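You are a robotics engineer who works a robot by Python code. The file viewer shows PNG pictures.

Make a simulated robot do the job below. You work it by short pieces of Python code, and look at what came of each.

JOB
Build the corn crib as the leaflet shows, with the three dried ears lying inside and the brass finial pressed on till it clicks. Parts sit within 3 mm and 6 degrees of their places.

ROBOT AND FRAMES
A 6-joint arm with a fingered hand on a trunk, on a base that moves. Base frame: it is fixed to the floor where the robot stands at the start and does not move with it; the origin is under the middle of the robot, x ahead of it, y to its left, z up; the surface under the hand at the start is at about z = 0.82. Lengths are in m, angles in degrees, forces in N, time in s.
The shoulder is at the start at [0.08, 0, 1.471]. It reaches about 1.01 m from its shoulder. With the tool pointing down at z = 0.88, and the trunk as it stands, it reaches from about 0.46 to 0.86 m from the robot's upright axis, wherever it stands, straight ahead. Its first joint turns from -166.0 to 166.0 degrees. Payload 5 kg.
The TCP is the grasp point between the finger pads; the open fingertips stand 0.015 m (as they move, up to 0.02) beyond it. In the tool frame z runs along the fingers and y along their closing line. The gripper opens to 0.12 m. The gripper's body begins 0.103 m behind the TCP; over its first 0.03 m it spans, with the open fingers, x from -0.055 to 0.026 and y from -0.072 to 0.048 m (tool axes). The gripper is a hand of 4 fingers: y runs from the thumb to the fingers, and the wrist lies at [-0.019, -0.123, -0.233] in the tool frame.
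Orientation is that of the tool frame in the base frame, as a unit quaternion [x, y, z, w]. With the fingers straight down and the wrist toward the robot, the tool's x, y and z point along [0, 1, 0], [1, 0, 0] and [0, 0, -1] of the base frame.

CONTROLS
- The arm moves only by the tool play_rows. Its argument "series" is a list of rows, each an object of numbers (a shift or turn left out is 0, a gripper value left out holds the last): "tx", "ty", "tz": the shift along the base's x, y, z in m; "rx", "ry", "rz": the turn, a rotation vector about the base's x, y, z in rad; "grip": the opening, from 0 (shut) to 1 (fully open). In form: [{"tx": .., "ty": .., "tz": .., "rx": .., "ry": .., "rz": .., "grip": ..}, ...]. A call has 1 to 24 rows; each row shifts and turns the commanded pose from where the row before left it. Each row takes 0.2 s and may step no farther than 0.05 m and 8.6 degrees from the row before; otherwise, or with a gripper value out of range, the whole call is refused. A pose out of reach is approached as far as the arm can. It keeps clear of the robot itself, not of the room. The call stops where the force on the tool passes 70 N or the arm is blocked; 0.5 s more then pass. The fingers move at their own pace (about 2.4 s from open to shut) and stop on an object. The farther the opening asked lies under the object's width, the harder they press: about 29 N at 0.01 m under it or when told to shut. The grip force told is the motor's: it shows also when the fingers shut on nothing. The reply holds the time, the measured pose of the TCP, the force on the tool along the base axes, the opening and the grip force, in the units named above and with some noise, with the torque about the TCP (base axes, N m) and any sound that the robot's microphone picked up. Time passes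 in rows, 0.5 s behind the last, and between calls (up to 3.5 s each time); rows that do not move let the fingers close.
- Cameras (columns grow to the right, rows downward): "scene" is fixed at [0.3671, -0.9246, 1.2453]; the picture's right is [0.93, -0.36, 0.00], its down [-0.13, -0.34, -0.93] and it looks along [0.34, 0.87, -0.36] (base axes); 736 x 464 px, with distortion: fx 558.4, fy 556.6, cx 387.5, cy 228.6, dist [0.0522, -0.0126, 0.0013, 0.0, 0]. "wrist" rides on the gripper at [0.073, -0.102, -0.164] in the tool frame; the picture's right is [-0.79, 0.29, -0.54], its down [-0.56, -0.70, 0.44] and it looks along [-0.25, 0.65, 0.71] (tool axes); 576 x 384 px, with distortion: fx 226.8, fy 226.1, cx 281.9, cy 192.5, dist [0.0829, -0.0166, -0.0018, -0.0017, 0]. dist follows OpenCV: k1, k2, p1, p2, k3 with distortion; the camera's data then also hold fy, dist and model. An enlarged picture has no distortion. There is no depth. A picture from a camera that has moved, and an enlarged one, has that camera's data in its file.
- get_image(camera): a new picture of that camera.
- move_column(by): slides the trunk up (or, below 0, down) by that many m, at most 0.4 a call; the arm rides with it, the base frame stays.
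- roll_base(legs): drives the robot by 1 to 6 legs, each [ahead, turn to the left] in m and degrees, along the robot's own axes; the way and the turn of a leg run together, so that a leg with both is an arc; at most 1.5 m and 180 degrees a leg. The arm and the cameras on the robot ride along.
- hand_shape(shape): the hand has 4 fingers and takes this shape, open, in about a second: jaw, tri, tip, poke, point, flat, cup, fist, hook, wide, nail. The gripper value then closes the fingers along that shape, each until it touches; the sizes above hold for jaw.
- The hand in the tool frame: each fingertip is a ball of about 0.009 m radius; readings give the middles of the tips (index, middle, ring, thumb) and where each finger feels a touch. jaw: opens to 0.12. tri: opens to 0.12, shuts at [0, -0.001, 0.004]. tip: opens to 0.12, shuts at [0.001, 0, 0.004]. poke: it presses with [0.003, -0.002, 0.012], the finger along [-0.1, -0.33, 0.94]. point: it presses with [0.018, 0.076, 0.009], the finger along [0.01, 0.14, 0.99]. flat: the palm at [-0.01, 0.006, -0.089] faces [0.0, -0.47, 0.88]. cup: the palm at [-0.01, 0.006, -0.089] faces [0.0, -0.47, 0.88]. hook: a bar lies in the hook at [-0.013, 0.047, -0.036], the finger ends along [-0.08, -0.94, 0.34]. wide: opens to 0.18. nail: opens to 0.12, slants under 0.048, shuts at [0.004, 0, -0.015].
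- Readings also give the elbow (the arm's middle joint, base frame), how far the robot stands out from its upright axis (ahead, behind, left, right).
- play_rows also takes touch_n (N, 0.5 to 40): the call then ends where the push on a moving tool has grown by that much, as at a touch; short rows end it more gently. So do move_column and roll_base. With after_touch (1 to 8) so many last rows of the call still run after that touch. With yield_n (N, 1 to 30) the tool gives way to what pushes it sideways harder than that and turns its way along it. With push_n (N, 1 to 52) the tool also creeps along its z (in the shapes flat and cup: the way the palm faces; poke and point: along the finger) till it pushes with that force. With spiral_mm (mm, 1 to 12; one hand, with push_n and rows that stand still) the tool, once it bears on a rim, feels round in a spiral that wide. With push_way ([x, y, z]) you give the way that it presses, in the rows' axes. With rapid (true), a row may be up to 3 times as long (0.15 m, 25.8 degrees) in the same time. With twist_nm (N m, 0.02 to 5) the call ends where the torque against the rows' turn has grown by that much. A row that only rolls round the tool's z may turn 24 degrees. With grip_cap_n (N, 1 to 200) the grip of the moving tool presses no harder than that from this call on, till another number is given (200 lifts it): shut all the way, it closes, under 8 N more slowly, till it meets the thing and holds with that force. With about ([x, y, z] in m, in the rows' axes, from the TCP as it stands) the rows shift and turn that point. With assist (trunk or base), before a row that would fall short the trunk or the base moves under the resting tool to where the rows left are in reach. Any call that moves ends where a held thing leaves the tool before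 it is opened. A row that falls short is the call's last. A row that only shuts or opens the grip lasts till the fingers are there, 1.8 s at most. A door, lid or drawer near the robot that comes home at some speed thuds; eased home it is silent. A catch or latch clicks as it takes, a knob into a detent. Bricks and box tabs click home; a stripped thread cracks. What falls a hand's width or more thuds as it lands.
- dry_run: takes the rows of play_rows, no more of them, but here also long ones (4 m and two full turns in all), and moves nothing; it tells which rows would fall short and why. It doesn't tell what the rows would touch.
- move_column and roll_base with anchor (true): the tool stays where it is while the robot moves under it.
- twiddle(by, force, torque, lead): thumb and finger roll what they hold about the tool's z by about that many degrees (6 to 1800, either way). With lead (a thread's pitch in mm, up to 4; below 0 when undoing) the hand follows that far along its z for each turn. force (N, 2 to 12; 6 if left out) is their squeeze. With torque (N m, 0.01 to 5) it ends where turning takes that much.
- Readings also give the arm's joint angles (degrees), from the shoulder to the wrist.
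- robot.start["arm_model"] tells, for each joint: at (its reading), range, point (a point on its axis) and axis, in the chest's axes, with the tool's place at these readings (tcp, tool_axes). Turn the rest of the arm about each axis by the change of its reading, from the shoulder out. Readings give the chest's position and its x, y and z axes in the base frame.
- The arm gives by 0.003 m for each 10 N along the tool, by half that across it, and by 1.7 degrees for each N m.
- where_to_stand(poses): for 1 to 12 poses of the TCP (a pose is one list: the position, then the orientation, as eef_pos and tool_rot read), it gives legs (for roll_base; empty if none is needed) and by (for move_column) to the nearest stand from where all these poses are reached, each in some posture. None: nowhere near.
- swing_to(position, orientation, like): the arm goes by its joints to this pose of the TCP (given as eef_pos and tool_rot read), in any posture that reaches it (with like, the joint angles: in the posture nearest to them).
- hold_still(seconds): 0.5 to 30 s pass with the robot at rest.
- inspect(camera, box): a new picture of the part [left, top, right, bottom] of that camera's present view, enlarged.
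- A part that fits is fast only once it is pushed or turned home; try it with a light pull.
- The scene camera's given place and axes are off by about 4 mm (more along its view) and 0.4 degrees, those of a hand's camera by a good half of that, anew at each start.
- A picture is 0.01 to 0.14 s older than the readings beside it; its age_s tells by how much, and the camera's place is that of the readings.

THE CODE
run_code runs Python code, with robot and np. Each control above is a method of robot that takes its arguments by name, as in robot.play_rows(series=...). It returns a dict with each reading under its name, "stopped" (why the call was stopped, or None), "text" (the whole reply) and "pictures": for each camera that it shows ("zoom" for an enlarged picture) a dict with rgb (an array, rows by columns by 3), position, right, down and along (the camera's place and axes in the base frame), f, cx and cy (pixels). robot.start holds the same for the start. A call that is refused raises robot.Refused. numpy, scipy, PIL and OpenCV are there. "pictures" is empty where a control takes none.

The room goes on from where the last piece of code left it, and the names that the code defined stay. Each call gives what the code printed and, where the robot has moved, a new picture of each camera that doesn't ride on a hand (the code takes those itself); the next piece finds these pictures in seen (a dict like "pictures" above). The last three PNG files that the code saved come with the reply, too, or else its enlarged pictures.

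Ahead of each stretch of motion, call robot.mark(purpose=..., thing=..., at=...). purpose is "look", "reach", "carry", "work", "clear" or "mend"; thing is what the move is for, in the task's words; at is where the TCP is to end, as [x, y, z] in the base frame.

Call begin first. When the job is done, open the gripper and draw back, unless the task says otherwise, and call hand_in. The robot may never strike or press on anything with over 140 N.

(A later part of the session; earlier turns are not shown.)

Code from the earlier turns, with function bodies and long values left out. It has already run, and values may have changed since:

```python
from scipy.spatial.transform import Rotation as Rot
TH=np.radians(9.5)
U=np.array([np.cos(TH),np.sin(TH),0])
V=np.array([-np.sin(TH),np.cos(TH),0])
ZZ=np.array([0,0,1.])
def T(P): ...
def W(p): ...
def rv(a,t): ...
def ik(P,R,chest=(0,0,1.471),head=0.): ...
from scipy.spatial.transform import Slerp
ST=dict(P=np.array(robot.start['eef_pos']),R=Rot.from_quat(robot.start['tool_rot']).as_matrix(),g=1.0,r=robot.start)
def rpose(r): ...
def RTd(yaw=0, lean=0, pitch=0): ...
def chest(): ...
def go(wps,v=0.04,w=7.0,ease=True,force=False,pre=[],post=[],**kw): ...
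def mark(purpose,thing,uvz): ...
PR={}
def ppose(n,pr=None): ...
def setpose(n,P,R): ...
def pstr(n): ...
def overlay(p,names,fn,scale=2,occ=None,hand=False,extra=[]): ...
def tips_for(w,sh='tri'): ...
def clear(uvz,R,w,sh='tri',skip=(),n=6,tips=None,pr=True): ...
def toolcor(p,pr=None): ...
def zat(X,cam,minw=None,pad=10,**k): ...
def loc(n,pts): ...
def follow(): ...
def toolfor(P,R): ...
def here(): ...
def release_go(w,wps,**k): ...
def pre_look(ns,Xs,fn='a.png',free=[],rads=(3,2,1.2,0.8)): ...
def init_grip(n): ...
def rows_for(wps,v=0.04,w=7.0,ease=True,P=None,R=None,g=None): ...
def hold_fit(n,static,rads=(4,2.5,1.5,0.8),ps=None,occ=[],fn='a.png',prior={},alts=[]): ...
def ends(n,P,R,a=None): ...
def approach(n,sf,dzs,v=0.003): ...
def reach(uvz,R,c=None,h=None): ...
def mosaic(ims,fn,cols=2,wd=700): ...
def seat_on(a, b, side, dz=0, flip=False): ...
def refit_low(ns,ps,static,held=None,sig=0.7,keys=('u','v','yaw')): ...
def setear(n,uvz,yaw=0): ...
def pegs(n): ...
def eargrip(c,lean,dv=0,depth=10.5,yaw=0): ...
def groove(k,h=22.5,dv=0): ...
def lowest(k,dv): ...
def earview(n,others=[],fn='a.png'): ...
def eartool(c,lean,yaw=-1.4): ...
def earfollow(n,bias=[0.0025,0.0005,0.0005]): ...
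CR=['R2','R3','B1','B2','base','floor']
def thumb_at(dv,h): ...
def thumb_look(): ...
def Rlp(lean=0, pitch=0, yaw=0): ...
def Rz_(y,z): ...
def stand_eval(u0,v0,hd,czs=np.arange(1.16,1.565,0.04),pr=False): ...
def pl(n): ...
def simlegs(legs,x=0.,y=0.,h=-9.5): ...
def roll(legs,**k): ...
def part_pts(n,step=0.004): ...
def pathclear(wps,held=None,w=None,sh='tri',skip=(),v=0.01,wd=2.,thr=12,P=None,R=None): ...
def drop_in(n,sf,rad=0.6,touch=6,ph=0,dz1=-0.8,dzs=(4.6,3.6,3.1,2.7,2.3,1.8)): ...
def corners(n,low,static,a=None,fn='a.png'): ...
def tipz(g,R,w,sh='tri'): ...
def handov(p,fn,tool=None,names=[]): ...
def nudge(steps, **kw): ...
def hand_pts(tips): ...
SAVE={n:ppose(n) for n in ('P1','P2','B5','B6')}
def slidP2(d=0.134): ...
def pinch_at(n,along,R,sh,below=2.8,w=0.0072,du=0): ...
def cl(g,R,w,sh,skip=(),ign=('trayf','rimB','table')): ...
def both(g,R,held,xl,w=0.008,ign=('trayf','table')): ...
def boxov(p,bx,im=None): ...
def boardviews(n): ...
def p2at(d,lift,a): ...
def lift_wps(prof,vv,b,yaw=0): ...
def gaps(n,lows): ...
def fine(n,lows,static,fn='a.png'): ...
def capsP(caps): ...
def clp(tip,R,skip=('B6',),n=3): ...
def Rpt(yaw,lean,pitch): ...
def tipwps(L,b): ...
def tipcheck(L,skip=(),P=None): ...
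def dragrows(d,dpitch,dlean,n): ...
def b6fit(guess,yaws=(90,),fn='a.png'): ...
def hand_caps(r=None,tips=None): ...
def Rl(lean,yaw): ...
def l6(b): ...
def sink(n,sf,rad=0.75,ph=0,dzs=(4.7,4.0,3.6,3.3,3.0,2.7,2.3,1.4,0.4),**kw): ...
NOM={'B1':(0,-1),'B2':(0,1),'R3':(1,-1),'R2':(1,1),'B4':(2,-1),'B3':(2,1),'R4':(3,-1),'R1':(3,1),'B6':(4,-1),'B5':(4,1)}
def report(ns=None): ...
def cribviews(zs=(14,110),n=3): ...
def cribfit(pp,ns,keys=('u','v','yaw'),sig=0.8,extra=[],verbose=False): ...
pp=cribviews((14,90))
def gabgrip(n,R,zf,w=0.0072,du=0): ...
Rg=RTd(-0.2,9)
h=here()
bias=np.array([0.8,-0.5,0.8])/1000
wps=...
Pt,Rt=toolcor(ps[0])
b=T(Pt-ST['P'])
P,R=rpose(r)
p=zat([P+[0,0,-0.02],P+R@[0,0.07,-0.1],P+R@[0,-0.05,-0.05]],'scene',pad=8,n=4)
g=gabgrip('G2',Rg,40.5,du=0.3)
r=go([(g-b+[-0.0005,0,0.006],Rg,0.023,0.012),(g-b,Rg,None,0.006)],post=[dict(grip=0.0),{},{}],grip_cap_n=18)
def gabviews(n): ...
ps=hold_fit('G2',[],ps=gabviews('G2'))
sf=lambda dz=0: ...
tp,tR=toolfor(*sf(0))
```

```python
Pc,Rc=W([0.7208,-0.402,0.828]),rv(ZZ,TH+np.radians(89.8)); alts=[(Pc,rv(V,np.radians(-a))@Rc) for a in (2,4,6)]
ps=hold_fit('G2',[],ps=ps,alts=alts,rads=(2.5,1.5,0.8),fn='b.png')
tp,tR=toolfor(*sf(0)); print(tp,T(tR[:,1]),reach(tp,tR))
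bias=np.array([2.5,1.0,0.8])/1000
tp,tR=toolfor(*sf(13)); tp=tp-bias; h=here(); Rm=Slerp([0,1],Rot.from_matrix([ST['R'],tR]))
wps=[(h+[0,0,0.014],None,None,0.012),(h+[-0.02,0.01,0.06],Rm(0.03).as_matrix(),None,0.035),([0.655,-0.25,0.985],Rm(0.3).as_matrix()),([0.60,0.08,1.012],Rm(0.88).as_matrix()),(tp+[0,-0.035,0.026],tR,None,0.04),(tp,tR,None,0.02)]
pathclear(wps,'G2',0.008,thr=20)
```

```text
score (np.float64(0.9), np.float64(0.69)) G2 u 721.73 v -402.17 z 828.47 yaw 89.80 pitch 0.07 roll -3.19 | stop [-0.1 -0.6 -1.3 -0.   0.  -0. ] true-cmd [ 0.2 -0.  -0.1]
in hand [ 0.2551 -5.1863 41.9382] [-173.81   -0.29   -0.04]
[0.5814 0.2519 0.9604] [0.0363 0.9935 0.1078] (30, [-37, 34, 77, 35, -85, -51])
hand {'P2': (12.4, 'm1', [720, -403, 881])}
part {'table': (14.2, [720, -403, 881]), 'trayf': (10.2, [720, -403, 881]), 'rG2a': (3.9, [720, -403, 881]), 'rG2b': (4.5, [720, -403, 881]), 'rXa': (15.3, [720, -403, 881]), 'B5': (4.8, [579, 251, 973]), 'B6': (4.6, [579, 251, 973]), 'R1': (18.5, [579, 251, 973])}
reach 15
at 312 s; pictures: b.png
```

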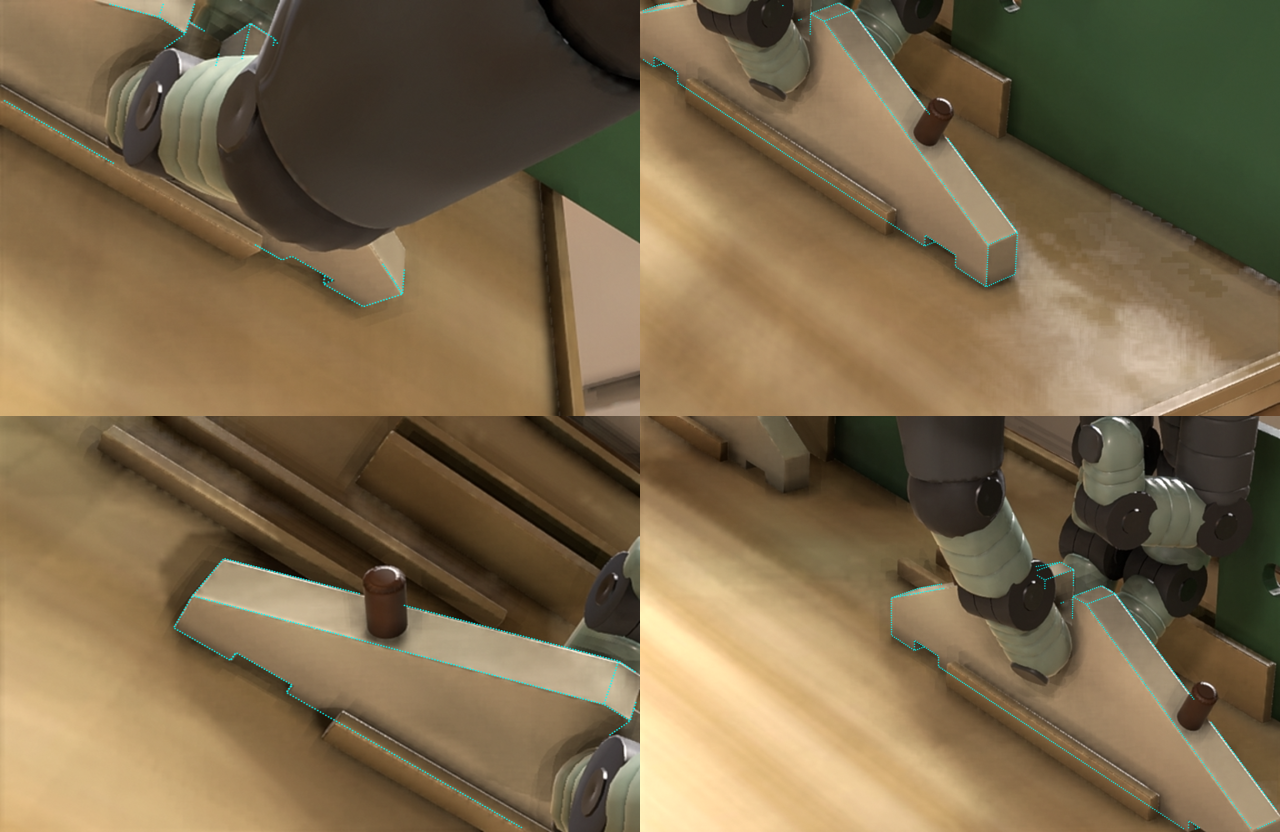

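```python
mark('carry','gable',toolfor(*sf(0))[0])
r=go(wps,v=0.045,w=7); follow()
def rollalts(n,angs,bias=np.zeros(3)):
    Pt,Rt=rpose(ST['r']); Pc,Rc=ppose(n); c=Pt+Rt@[0,0,0.004]
    return [(c+rv(Rt[:,0],np.radians(a))@(Pc-c)+W(bias),rv(Rt[:,0],np.radians(a))@Rc) for a in angs]
ps=hold_fit('G2',CR,ps=gabviews('G2'),alts=rollalts('G2',(-3,3),np.array([0.002,0,0]))); refit_low(['B5','B6'],ps,[n for n in CR if n not in('B5','B6')],'G2'); e=ends('G2',*sf())
```

```text
t 317.1 uvz [0.5808 0.2527 0.9741] err [1.9 1.9 1.5] [ 0.14 -0.13 -0.08] F [-0.1  0.8 -0.6] M [-0.   -0.02  0.  ] w 0.0065 gf 17.9 
    touch: [[0.0114, 0.006, 0.0039], [-0.011, 0.0046, 0.0037], -, [0.0006, -0.0077, 0.0037]]
score (np.float64(0.94), np.float64(0.82)) G2 u 583.03 v 252.42 z 931.08 yaw 177.33 pitch -0.09 roll -0.75 | stop [ 2.4 -0.6 -0.5 -0.  -0.1  0. ] true-cmd [4.3 1.3 1. ]
in hand [ 0.0567 -4.4193 42.2922] [-174.42   -0.11    0.57]
   B5 u 646.24 v 163.85 z 904.02 yaw 88.32 pitch -0.02 roll 0.28
   B6 u 510.80 v 168.68 z 904.11 yaw 88.39 pitch -0.13 roll 0.50
ends off [ 1.92  0.42 12.83] [ 1.98  1.92 13.04] roll -0.8
at 317 s; pictures: scene, a.png
```

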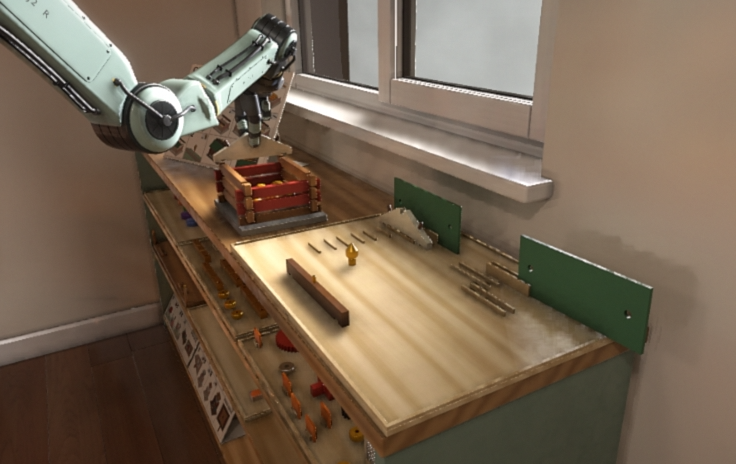

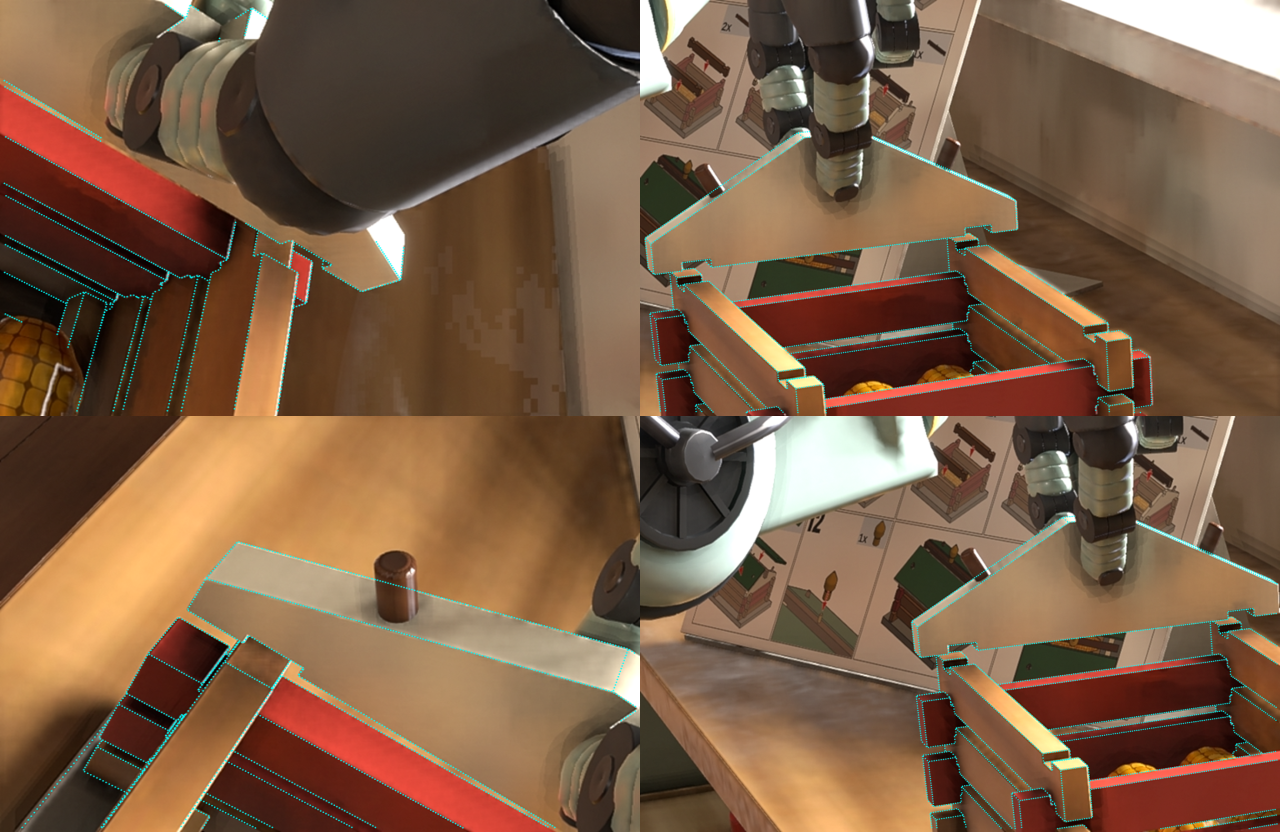

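```python
approach('G2',sf,(9,5.6),v=0.004); ps=hold_fit('G2',CR,ps=gabviews('G2'),rads=(3,2,1.2,0.8),fn=None); oth=[n for n in CR if n not in('B5','B6')]; e=fine('G2',['B6','B5'],oth,fn=None)
if abs(e[:,:2]).max()<1.8:
    sink('G2',sf); ps=hold_fit('G2',CR,ps=gabviews('G2'),rads=(2.5,1.5,0.8),alts=[sf(),sf(3.8)]); e=ends('G2',*sf()); gaps('G2',['B6','B5'])
```

```text
t 318.1 uvz [0.5789 0.2525 0.9665] err [2.  2.3 1.2] [0.59 0.26 0.1 ] F [ 0.1  1.1 -0.1] M [ 0.01 -0.   -0.04] w 0.0065 gf 17.9 
    touch: [[0.0112, 0.0057, 0.0042], [-0.0113, 0.0052, 0.004], -, [0.0005, -0.0075, 0.0039]]
score (np.float64(0.93), np.float64(0.77)) G2 u 580.16 v 251.82 z 924.06 yaw 178.10 pitch -0.15 roll -0.34 | stop [ 1.4 -0.7  0.2 -0.  -0.1  0.1] true-cmd [3.4 1.6 1.4]
in hand [-0.0921 -4.4203 42.3905] [-174.33   -0.29    0.58]
   B6 u 510.59 v 168.69 z 904.11 yaw 88.41 pitch -0.13 roll 0.94
   B5 u 646.03 v 163.74 z 904.02 yaw 88.31 pitch -0.02 roll 0.91
   B6 needs shift (u,v) [ 1.12 -0.41] top at 1.61
   B5 needs shift (u,v) [ 0.69 -0.86] top at 1.79
ends off [-0.84  0.88  5.66] [-0.86  0.4   6.08] roll -0.4
t 320.1 uvz [0.5782 0.2512 0.9614] err [0.5 1.4 1.6] [ 0.74 -0.01  0.29] F [-0.1 -0.6 -0.5] M [-0.03 -0.    0.04] w 0.0065 gf 18.3 
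    touch: [[0.0108, 0.0048, 0.0044], [-0.0116, 0.0047, 0.0036], -, [0.0004, -0.0068, 0.0046]]
score (np.float64(0.95), np.float64(0.79)) G2 u 581.13 v 250.42 z 918.10 yaw 178.06 pitch 0.06 roll -0.11 | stop [ 3.1 -0.5 -0.9 -0.1 -0.1  0.1] true-cmd [3.6 0.9 0.7]
in hand [ 0.1244 -4.5195 42.1935] [-174.42   -0.15    0.66]
ends off [ 0.1  -0.62  0.02] [ 0.09 -0.94 -0.12] roll -0.1
   B6 needs shift (u,v) [0.19 0.94] top at 7.79
   B5 needs shift (u,v) [-0.24  0.63] top at 7.42
at 320 s; pictures: scene, a.png
```

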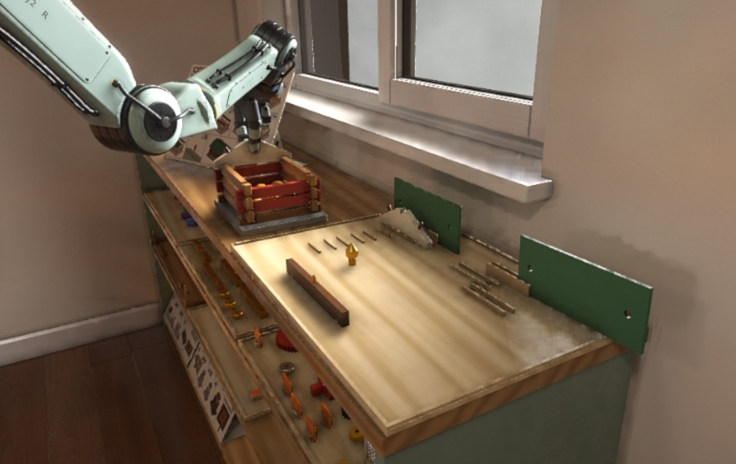

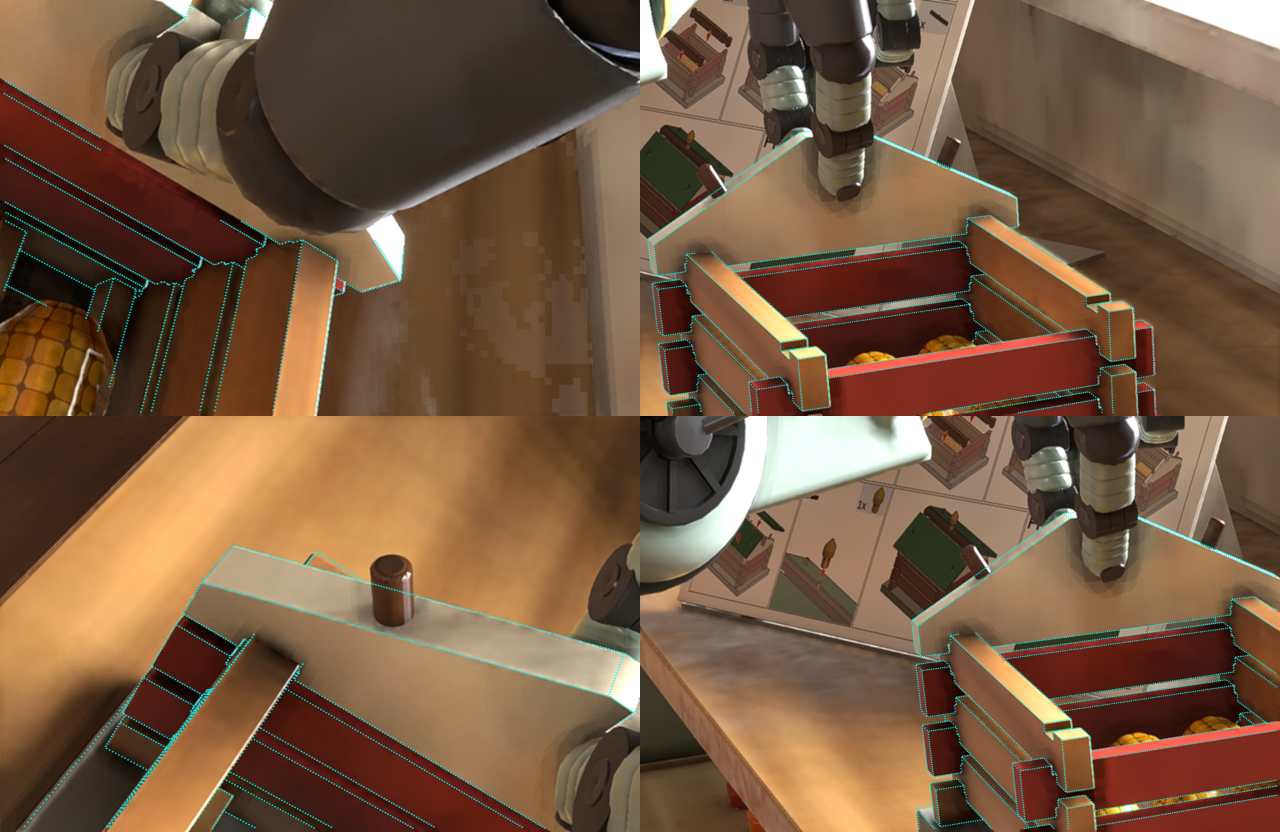

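```python
CR.append('G2'); mark('work','gable',here()+[0,0.003,0])
r=nudge([(0,1.0,0.1,0.2),(0,1.1,0.1,0.2),(0,0.8,0,0.1)]); follow(); PR['B5.v']+=0.8
ps=hold_fit('G2',['B1','B2','R2','R3','B3','B4','base','floor'],ps=gabviews('G2'),rads=(2.5,1.5,0.8),fn=None,occ=['R1','R4','B5','B6'])
NS=[n for n in NOM if n in CR]
pp=cribviews((14,110)); cribfit(pp,NS,sig=1.5); cribfit(pp,NS,extra=['G2.roll']); report(NS); mosaic([overlay(p,CR,None) for p in pp[:2]+pp[-3:-1]],'a.png')
```

```text
t 321.0 uvz [0.5791 0.2548 0.9611] err [1.4 2.1 1.1] [ 0.74 -0.01 -0.21] F [-0.6 -0.2 -0.1] M [-0.05  0.01  0.01] w 0.0065 gf 17.9 
    touch: [[0.0111, 0.0052, 0.0036], [-0.0104, 0.005, 0.0043], -, [-0.0006, -0.0066, 0.0037]]
score (np.float64(0.93), np.float64(0.78)) G2 u 580.74 v 252.84 z 918.38 yaw 178.18 pitch 0.28 roll 0.73 | stop [ 1.5 -1.3  0.  -0.  -0.1  0. ] true-cmd [3.  0.7 1.1]
in hand [-0.0744 -4.9198 42.4458] [-173.54   -0.26    0.49]
   B1 off [-0.75 -1.34  0.34] |1.6| yaw 0.07 roll 0.0
   B2 off [-0.16 -0.34  0.13] |0.4| yaw -0.14 roll 0.0
   R3 off [-1.28 -0.57  0.17] |1.4| yaw 0.04 roll 0.4
   R2 off [-0.58 -0.63  0.12] |0.9| yaw -0.16 roll -0.1
   B4 off [-1.04 -0.67  0.08] |1.2| yaw -0.25 roll 1.2
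   B3 off [-1.   -0.89  0.14] |1.3| yaw -0.26 roll 0.7
   R4 off [-1.23 -0.54  0.47] |1.4| yaw -0.03 roll -0.9
   R1 off [-0.4  -0.36  0.5 ] |0.7| yaw -0.23 roll -0.2
   B6 off [-0.57  0.04  0.48] |0.7| yaw -0.09 roll 0.9
   B5 off [-0.74 -0.07  0.39] |0.8| yaw -0.33 roll 0.9
   G2 off [-0.44  0.4   0.79] |1.0| yaw -0.45 roll 0.6
at 321 s; pictures: scene, a.png
```

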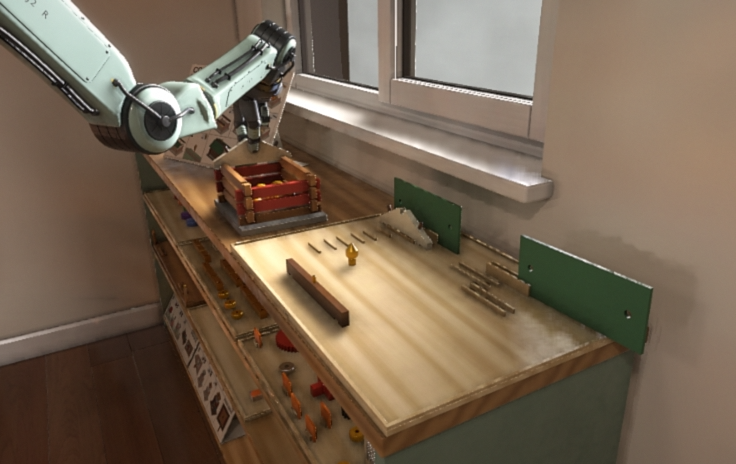

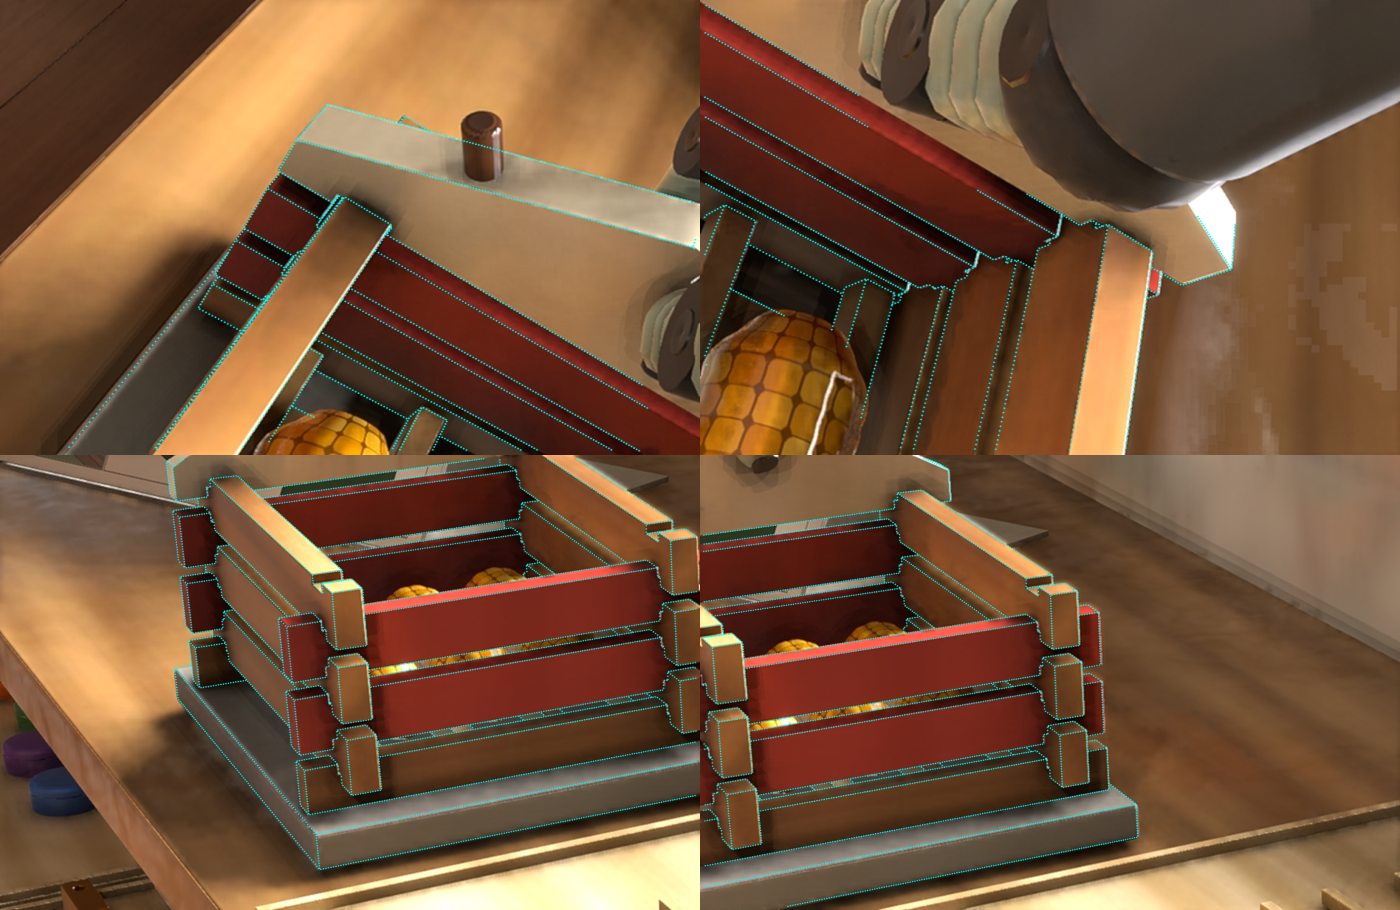

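```python
for w_ in (0.0072,0.02,0.04,0.06,0.08,0.10):
    C=hand_caps(tips=tips_for(w_)); print(w_,'mid PIP',np.round(C[3][1][1:]*1000,1),'DIP',np.round(C[4][1][1:]*1000,1),'tip',np.round(C[5][1][1:]*1000,1),'| idx DIP',np.round(C[1][1][1:]*1000,1))
SAVE['G1']=ppose('G1'); print(pstr('G1'),pstr('P1'))
def tcp_for_ball(ub,zb,R,w_,v_):
    t=np.array(tips_for(w_)); f=(t[0]+t[1])/2; o=T(R@f); return np.array([ub/1000-o[0],v_,zb/1000-o[2]])
vG=PR['G1.v']/1000
for w_ in (0.03,0.05,0.07,0.09):
    for lean in (24,30,36):
        R=Rlp(lean); gq=tcp_for_ball(773.3,871,R,w_,vG); o=clear(gq,R,w_,n=4,pr=False,skip=('G1',)); print(w_,lean,np.round(gq*1000),o[:3])
```

```text
0.0072 mid PIP [ 49.7 -36.8] DIP [30.1 -7. ] tip [13.1  4.5] | idx DIP [26.6 -8. ]
0.02 mid PIP [ 54.8 -37.9] DIP [36.3 -7.3] tip [19.5  4.5] | idx DIP [32.8 -8.2]
0.04 mid PIP [ 61.4 -40.2] DIP [45.5 -8.2] tip [29.5  4.5] | idx DIP [42.1 -9. ]
0.06 mid PIP [ 67.2 -42.9] DIP [54.4 -9.6] tip [39.5  4.5] | idx DIP [ 50.7 -10.3]
0.08 mid PIP [ 72.  -45.7] DIP [ 62.8 -11.2] tip [49.5  4.5] | idx DIP [ 58.5 -11.7]
0.1 mid PIP [ 75.2 -48.2] DIP [ 70.3 -12.9] tip [59.5  4.5] | idx DIP [ 65.6 -13.2]
G1 u 758.09 v -109.53 z 827.82 yaw 89.78 pitch 0.00 roll 0.00 P1 u 791.14 v -131.61 z 873.48 yaw 89.68 pitch 0.00 roll -0.18
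0.03 24 [ 749. -110.  866.] [(-8.0, 'P1', 'm2'), (8.1, 'c2b', 'tn'), (13.0, 'trayf', 'tn')]
0.03 30 [ 750. -110.  863.] [(-3.4, 'P1', 'm2'), (4.4, 'c2b', 'tn'), (8.5, 'trayf', 'tn')]
0.03 36 [ 751. -110.  861.] [(-1.4, 'P1', 'm2'), (2.1, 'c2b', 't3'), (4.5, 'trayf', 'tn')]
0.05 24 [ 740. -110.  862.] [(-4.1, 'P1', 'm2'), (4.8, 'trayf', 'tn'), (8.2, 'c2a', 't3')]
0.05 30 [ 741. -110.  858.] [(-2.0, 'P1', 'm2'), (-1.6, 'trayf', 'tn'), (2.4, 'table', 'tn')]
0.05 36 [ 743. -110.  855.] [(-5.5, 'trayf', 't3'), (-3.5, 'table', 'tn'), (-2.2, 'c2b', 't3')]
0.07 24 [ 731. -110.  857.] [(-5.8, 'c2a', 't3'), (-3.2, 'trayf', 'tn'), (-2.3, 'P1', 'm2')]
0.07 30 [ 733. -110.  853.] [(-9.4, 'trayf', 't3'), (-8.5, 'c2a', 't3'), (-7.6, 'table', 'tn')]
0.07 36 [ 735. -110.  849.] [(-15.4, 'table', 'tn'), (-13.4, 'trayf', 't3'), (-8.5, 'c2a', 't3')]
0.09 24 [ 722. -110.  853.] [(-9.3, 'trayf', 't3'), (-8.4, 'c1b', 't3'), (-6.8, 'table', 'tn')]
0.09 30 [ 724. -110.  848.] [(-17.3, 'table', 'tn'), (-12.2, 'trayf', 't3'), (-8.5, 'c1b', 't3')]
0.09 36 [ 727. -110.  843.] [(-27.1, 'table', 'tn'), (-13.7, 'trayf', 't3'), (-10.5, 'c1b', 't2')]
at 321 s; pictures: none, as the robot has not moved
```

```python
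h=here(); bias=np.array([1.0,0.5,0.6])/1000; pegs('G2')
RA=Rlp(40,0,-0.2); w0=0.024
B_=tcp_for_ball(763,898,RA,w0,vG); C_=tcp_for_ball(771.8,891.5,RA,w0,vG); D_=tcp_for_ball(771.8,877.5,RA,w0,vG)
for q in (B_,C_,D_): clear(q,RA,w0,n=5)
Rm=Slerp([0,1],Rot.from_matrix([ST['R'],RA]))
wps=[([0.60,0.19,1.02],Rm(0.1).as_matrix(),None,0.04),([0.68,-0.07,1.0],Rm(0.75).as_matrix(),w0),(tcp_for_ball(742,935,RA,w0,vG),RA,None,0.035),(B_-bias,RA,None,0.02)]
pathclear([(h+[0,0,0.036],None)]+wps,None,0.025,thr=20)
rows,poses=rows_for([(h+[0,0,0.036],None)]+wps,0.045,6); print([np.round(ik(P,R,*chest())[0][[4,5,6]]).astype(int).tolist() for P,R,_ in poses])
```

```text
[ 743.9 -109.5  888.1] [(6.4, 'G1', 'i3'), (9.9, 'P1', 'm2'), (28.2, 'c2b', 'tn'), (30.2, 'rG1a', 'tn'), (32.9, 'trayf', 'tn')]
[ 752.7 -109.5  881.6] [(1.1, 'P1', 'm2'), (2.7, 'G1', 'i3'), (20.8, 'rG1a', 'tn'), (24.3, 'c2b', 't3'), (26.4, 'trayf', 'tn')]
[ 752.7 -109.5  867.6] [(-1.5, 'G1', 'i3'), (1.1, 'P1', 'm2'), (8.2, 'rG1a', 'tn'), (11.1, 'c2b', 't3'), (12.4, 'trayf', 'tn')]
hand {'G2': (5.6, 'i3', [578, 253, 970]), 'G1': (6.2, 'i3', [743, -110, 888]), 'P1': (10.6, 'm2', [743, -110, 888])}
reach 24
[[34, -88, -49], [34, -91, -47], [33, -91, -44], [32, -89, -42], [31, -87, -40], [30, -84, -39], [29, -80, -37], [27, -76, -35], [26, -73, -33], [24, -68, -31], [22, -64, -29], [20, -59, -26], [18, -55, -23], [14, -50, -19], [8, -42, -12], [0, -35, -3], [-12, -30, 11], [-28, -26, 28], [-30, -23, 31], [-33, -21, 34], [-34, -20, 35]]
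at 321 s; pictures: none, as the robot has not moved
```

```python
mark('clear','gable',h+[0,0,0.036]); release_go(0.025,[(h+[0,0,0.036],None)],v=0.025)
mark('reach','gable',[0.744,vG,0.872]); r=go(wps,v=0.045,w=6)
ps=pre_look(['G1','P1','base','B5','R4','B3','R3'],[loc('G1',[[20,0,0],[88,0,40]]),loc('G1',[[-88,0,0],[20,0,54]]),loc('P1',[[110,0,46],[40,0,-46]]),loc('P1',[[-20,0,46],[60,0,0]])],free=['G1.u','G1.v'])
Pt,Rt=toolcor(ps[0]); b=T(Pt-ST['P']); print(r['fingertips'])
P,R=rpose(r); p=zat([P+[0,0,-0.03],P+R@[0,0.07,-0.06],P+R@[0,-0.05,-0.05]],'scene',pad=8,n=4); handov(p,'b.png',(Pt,Rt),['G1','P1'])
```

```text
t 323.3 uvz [0.5786 0.2547 0.9978] err [0.9 1.9 1.8] [0.42 0.23 0.25] F [-0.1  0.3  0.3] M [ 0.04 -0.02  0.01] w 0.0253 gf 0.2 
t 327.6 uvz [ 0.745  -0.1096  0.8899] err [2.2 0.5 2.4] [-0.02 -0.49  0.11] F [ 0.7 -0.1 -0.8] M [ 0.01 -0.01  0.03] w 0.0253 gf 0.0 
fit n=828 med|res| 0.13 mm G1.u=757.63(0.25) G1.v=-109.53(0.10)
   stop [-0.26 -0.81 -0.91 -0.09  0.09  0.02] true-cmd [ 1.92 -0.35  1.45] [-0.12 -0.47  0.22]
[[0.0112, 0.0208, 0.0052], [-0.011, 0.0219, 0.0047], [-0.0331, -0.0093, -0.0655], [-0.0002, -0.0227, 0.0028]]
at 328 s; pictures: scene, a.png, b.png
```

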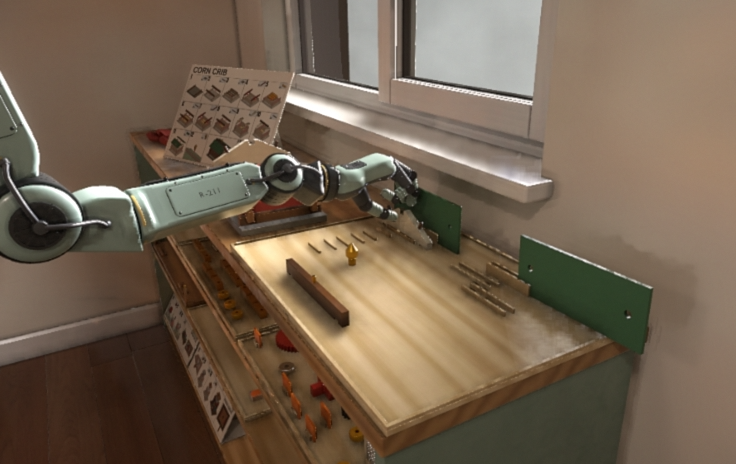

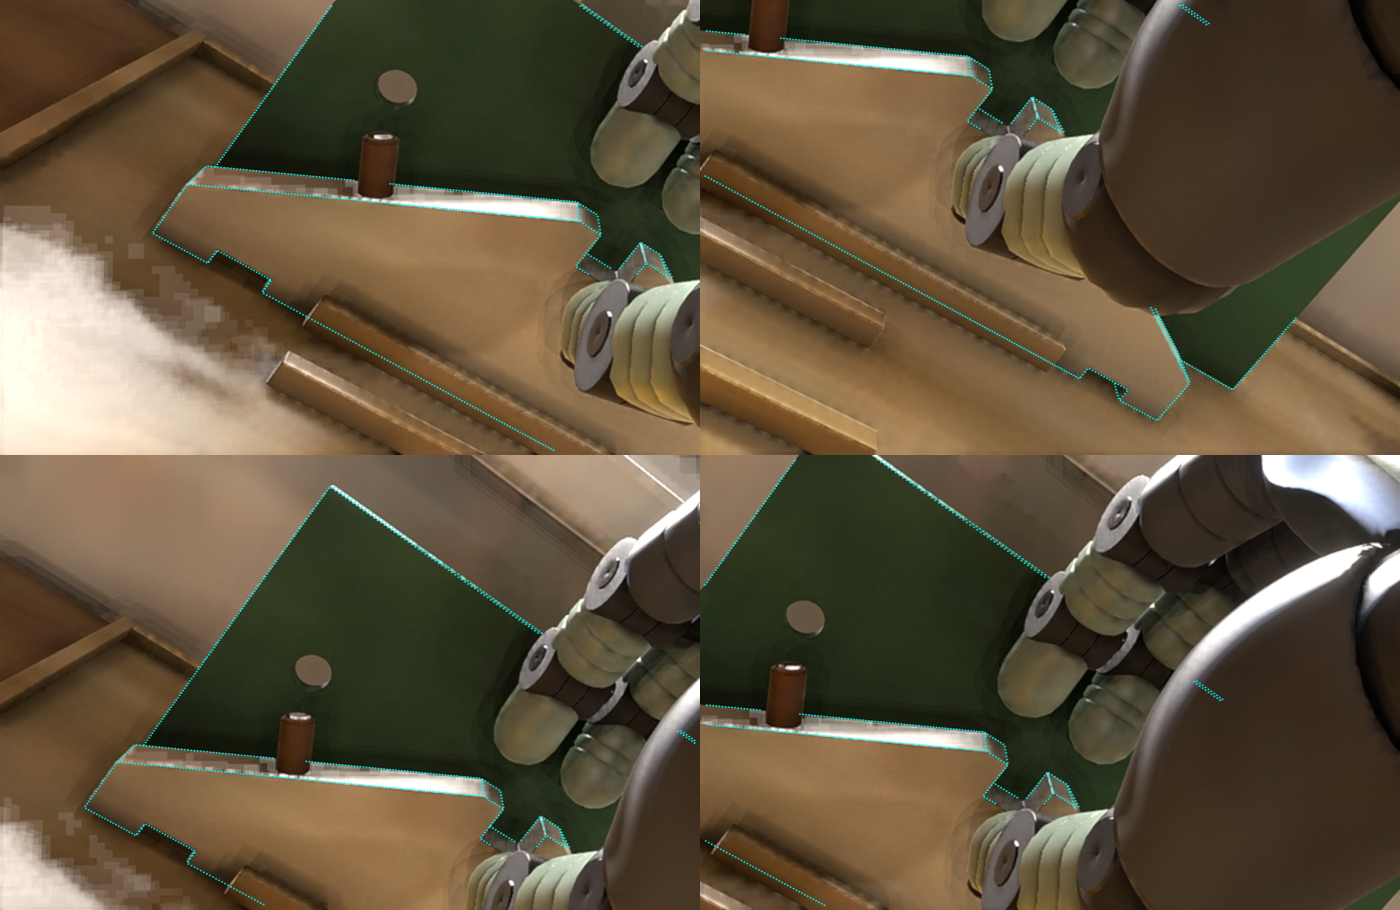

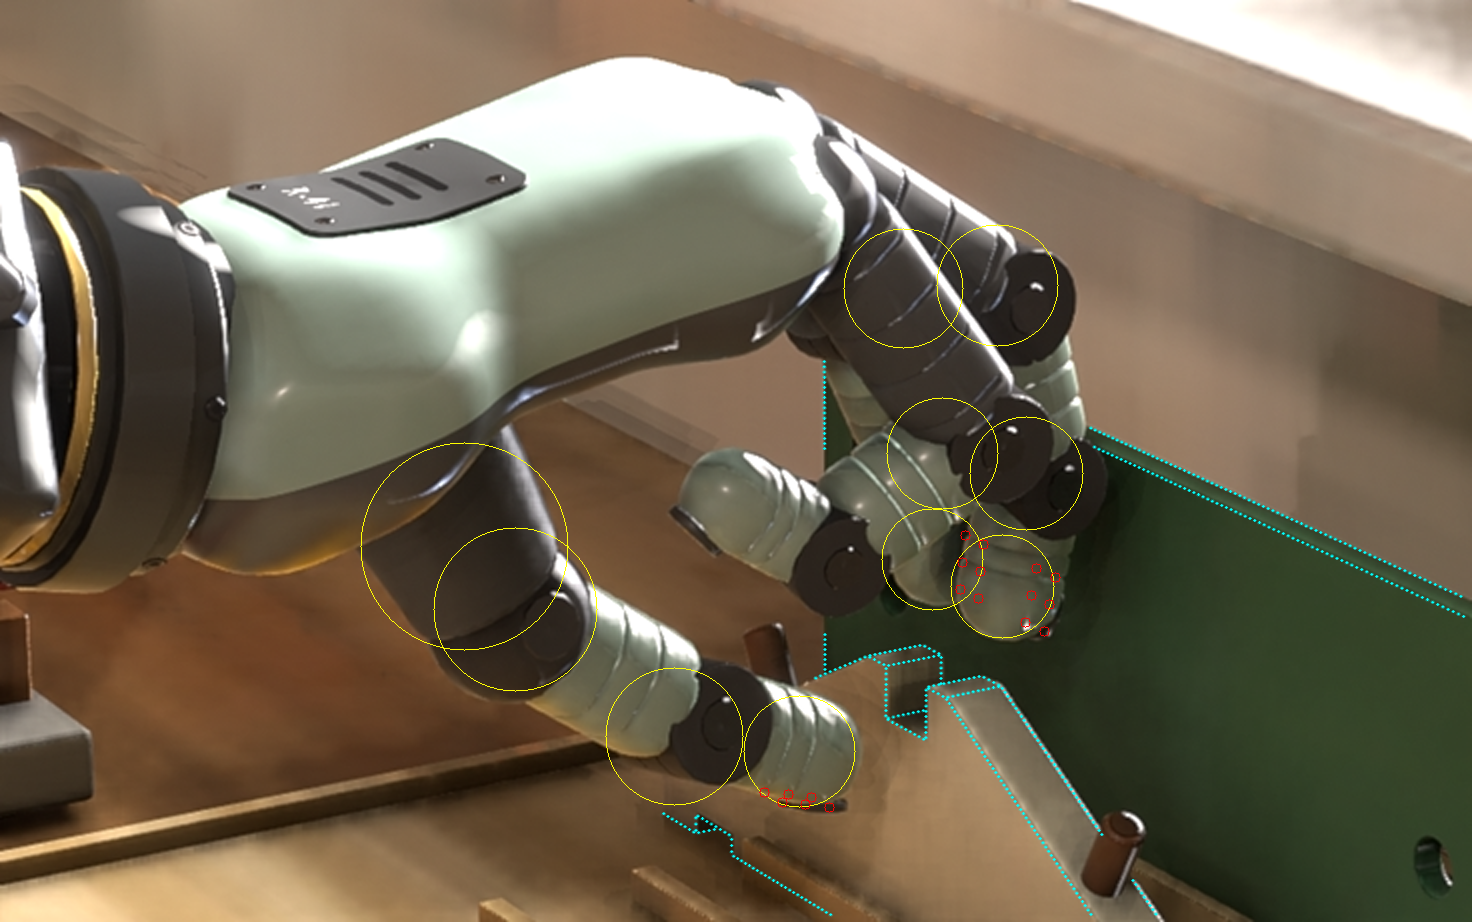

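```python
RA2=Rlp(40.2,0,-0.3)
C_=tcp_for_ball(772.0,892,Rlp(40.7),w0,vG); D_=tcp_for_ball(772.6,877.5,Rlp(40.7),w0,vG)
r=go([(C_-b+[-0.003,0,0.003],RA2,None,0.005),(C_-b,RA2,None,0.004),(D_-b,RA2,None,0.005)],ease=False,touch_n=3)
ps=pre_look(['G1','P1'],[loc('G1',[[20,0,0],[88,0,40]]),loc('G1',[[-88,0,0],[20,0,54]]),loc('P1',[[110,0,46],[40,0,-46]])],free=['G1.roll','P1.roll','P1.u'])
Pt,Rt=toolcor(ps[0]); b=T(Pt-ST['P']); print(r['fingertips'],[np.round(T(Pt+Rt@t)*1000,1) for t in r['fingertips']])
P,R=rpose(r); p=zat([P+[0,0,-0.03],P+R@[0,0.07,-0.06],P+R@[0,-0.05,-0.05]],'scene',pad=8,n=4); handov(p,'b.png',(Pt,Rt),['G1','P1'])
```

```text
t 329.1 uvz [ 0.7536 -0.1088  0.8677] err [1.9 0.4 1.7] [-0.05 -0.32  0.3 ] F [-0.1 -1.1  0.2] M [-0.   -0.01 -0.01] w 0.0253 gf 0.1 
fit n=632 med|res| 0.10 mm G1.roll=-1.14(0.26) P1.roll=0.58(0.80) P1.u=791.63(0.53)
   stop [-0.3  -1.15 -0.6  -0.05  0.02  0.04] true-cmd [ 1.61 -0.74  1.15] [-0.13 -0.36  0.37]
[[0.0112, 0.0208, 0.0052], [-0.011, 0.0219, 0.0047], [-0.0331, -0.0093, -0.0655], [-0.0002, -0.0227, 0.0028]] [array([772.5, -98.7, 876.7]), array([ 773. , -120.9,  877.8]), array([ 703.7, -143. ,  910.9]), array([ 737.9, -110.2,  850.2])]
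at 329 s; pictures: scene, a.png, b.png
```

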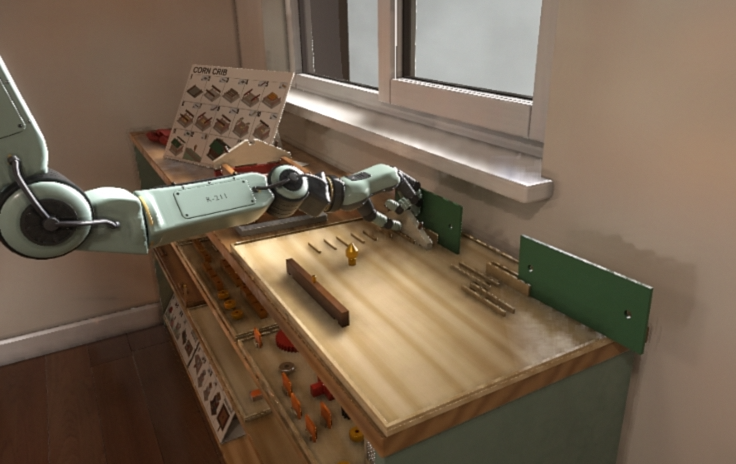

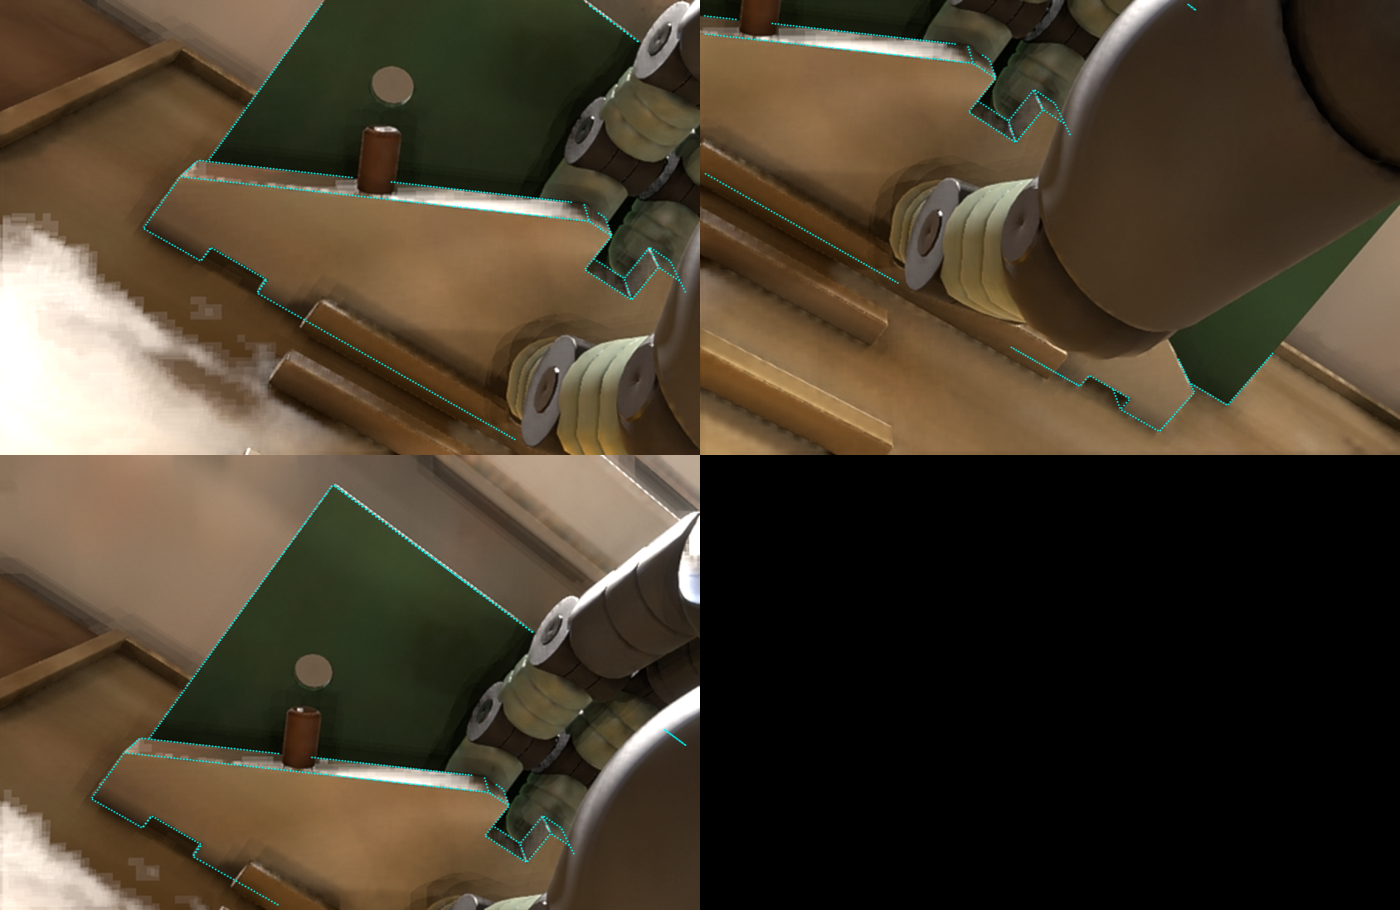

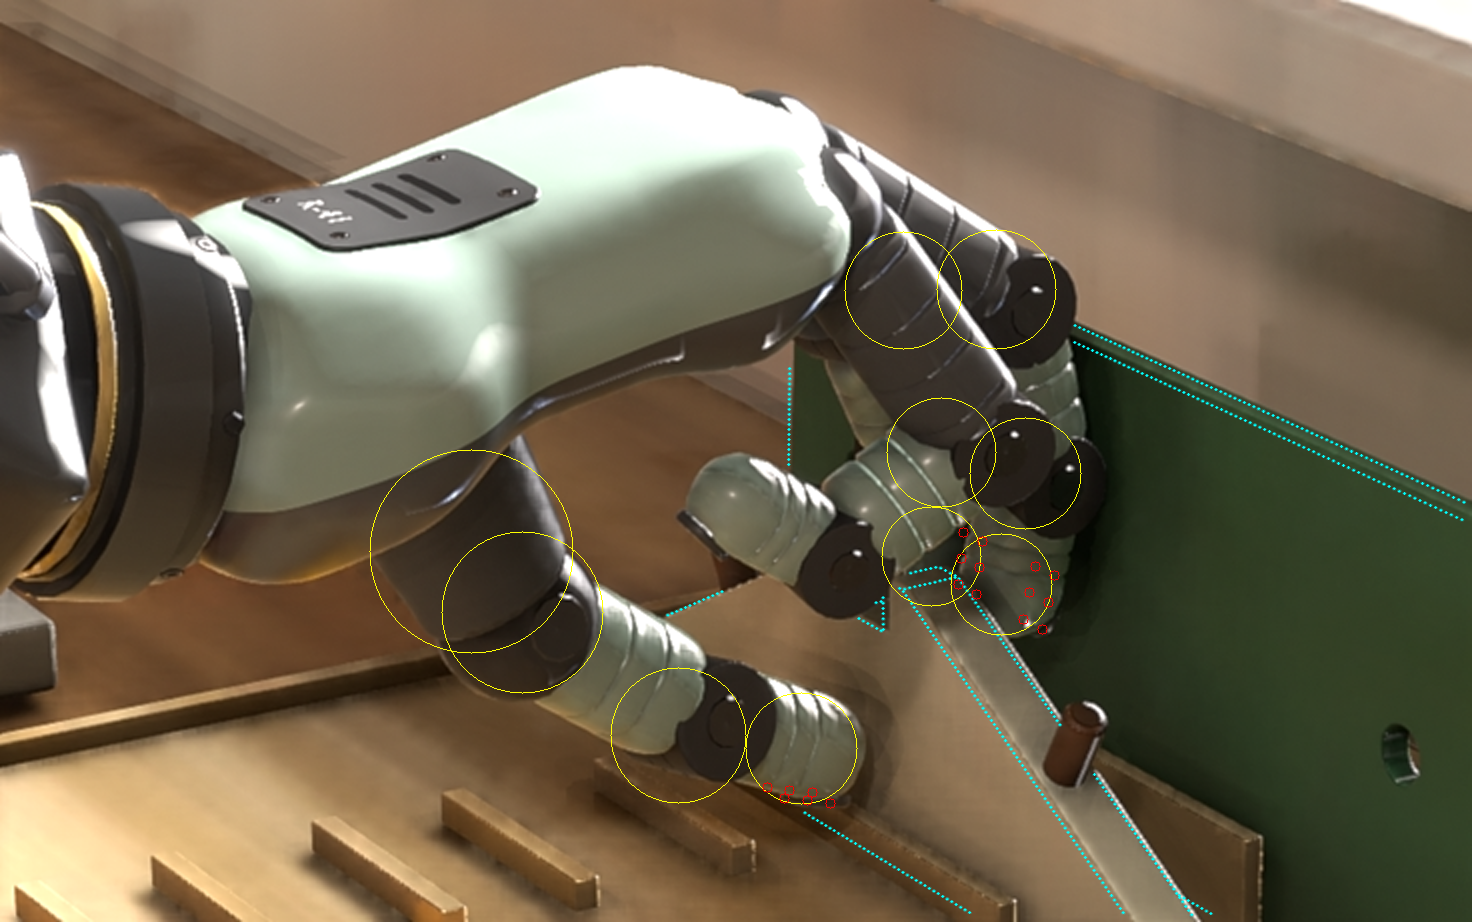

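```python
seq=[(768.5,876,38.5,0.024),(764,875.3,36,0.0225),(760.8,874.8,33.5,0.017),(758.5,874.5,32,0.011),(757,874.3,32,0.0072)]
wps=[(tcp_for_ball(u,z,Rlp(l),w_,vG)-b,Rlp(l-0.4,0,-0.5),w_,0.02) for u,z,l,w_ in seq]
r=go(wps,w=4,ease=False,post=[dict(grip=0.0),{},{}],grip_cap_n=18); print(r['fingertips'])
P5,R5=SAVE['G1']; e0=P5-U*0.005; alts=[(e0+rv(V,np.radians(-a))@(P5-e0)+U*du,rv(V,np.radians(-a))@R5) for a,du in ((14,0),(17,0.0008),(20,0.0015),(23,0.002))]
setpose('G1',*alts[1]); pp=[zat(loc('G1',[[20,0,0],[88,0,40]]),'wrist',minw=150),zat(loc('G1',[[-88,0,0],[20,0,54]]),'wrist',minw=150),zat(loc('G1',[[-88,0,0],[88,0,54]]),'scene',n=4),zat(loc('P1',[[110,0,46],[40,0,-46]]),'wrist',minw=150)]
ps=hold_fit('G1',[],ps=pp,alts=alts,rads=(3,2,1.2,0.8))
```

```text
t 331.1 uvz [ 0.744  -0.1089  0.8705] err [ 1.8 -0.1 -0. ] [ 0.52 -0.3   0.09] F [ 2.3 -0.3  0.3] M [0.02 0.03 0.02] w 0.0145 gf 17.8 
    touch: [[0.0117, 0.0093, 0.0017], [-0.0116, 0.0104, 0.0023], -, [0.0018, -0.0025, 0.0042]]
[[0.0107, 0.0159, 0.0036], [-0.01, 0.0163, 0.0044], [-0.0328, -0.0064, -0.0762], [0.0015, -0.0096, 0.0009]]
score (np.float64(0.83), np.float64(0.85)) G1 u 759.49 v -108.92 z 829.26 yaw 89.92 pitch -0.21 roll -13.37 | stop [ 1.4 -0.5  0.9 -0.  -0.   0. ] true-cmd [ 3.3 -0.6  0.9]
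in hand [  0.3494 -10.5168  43.1487] [-161.26    0.06   -0.43]
at 332 s; pictures: scene, a.png
```

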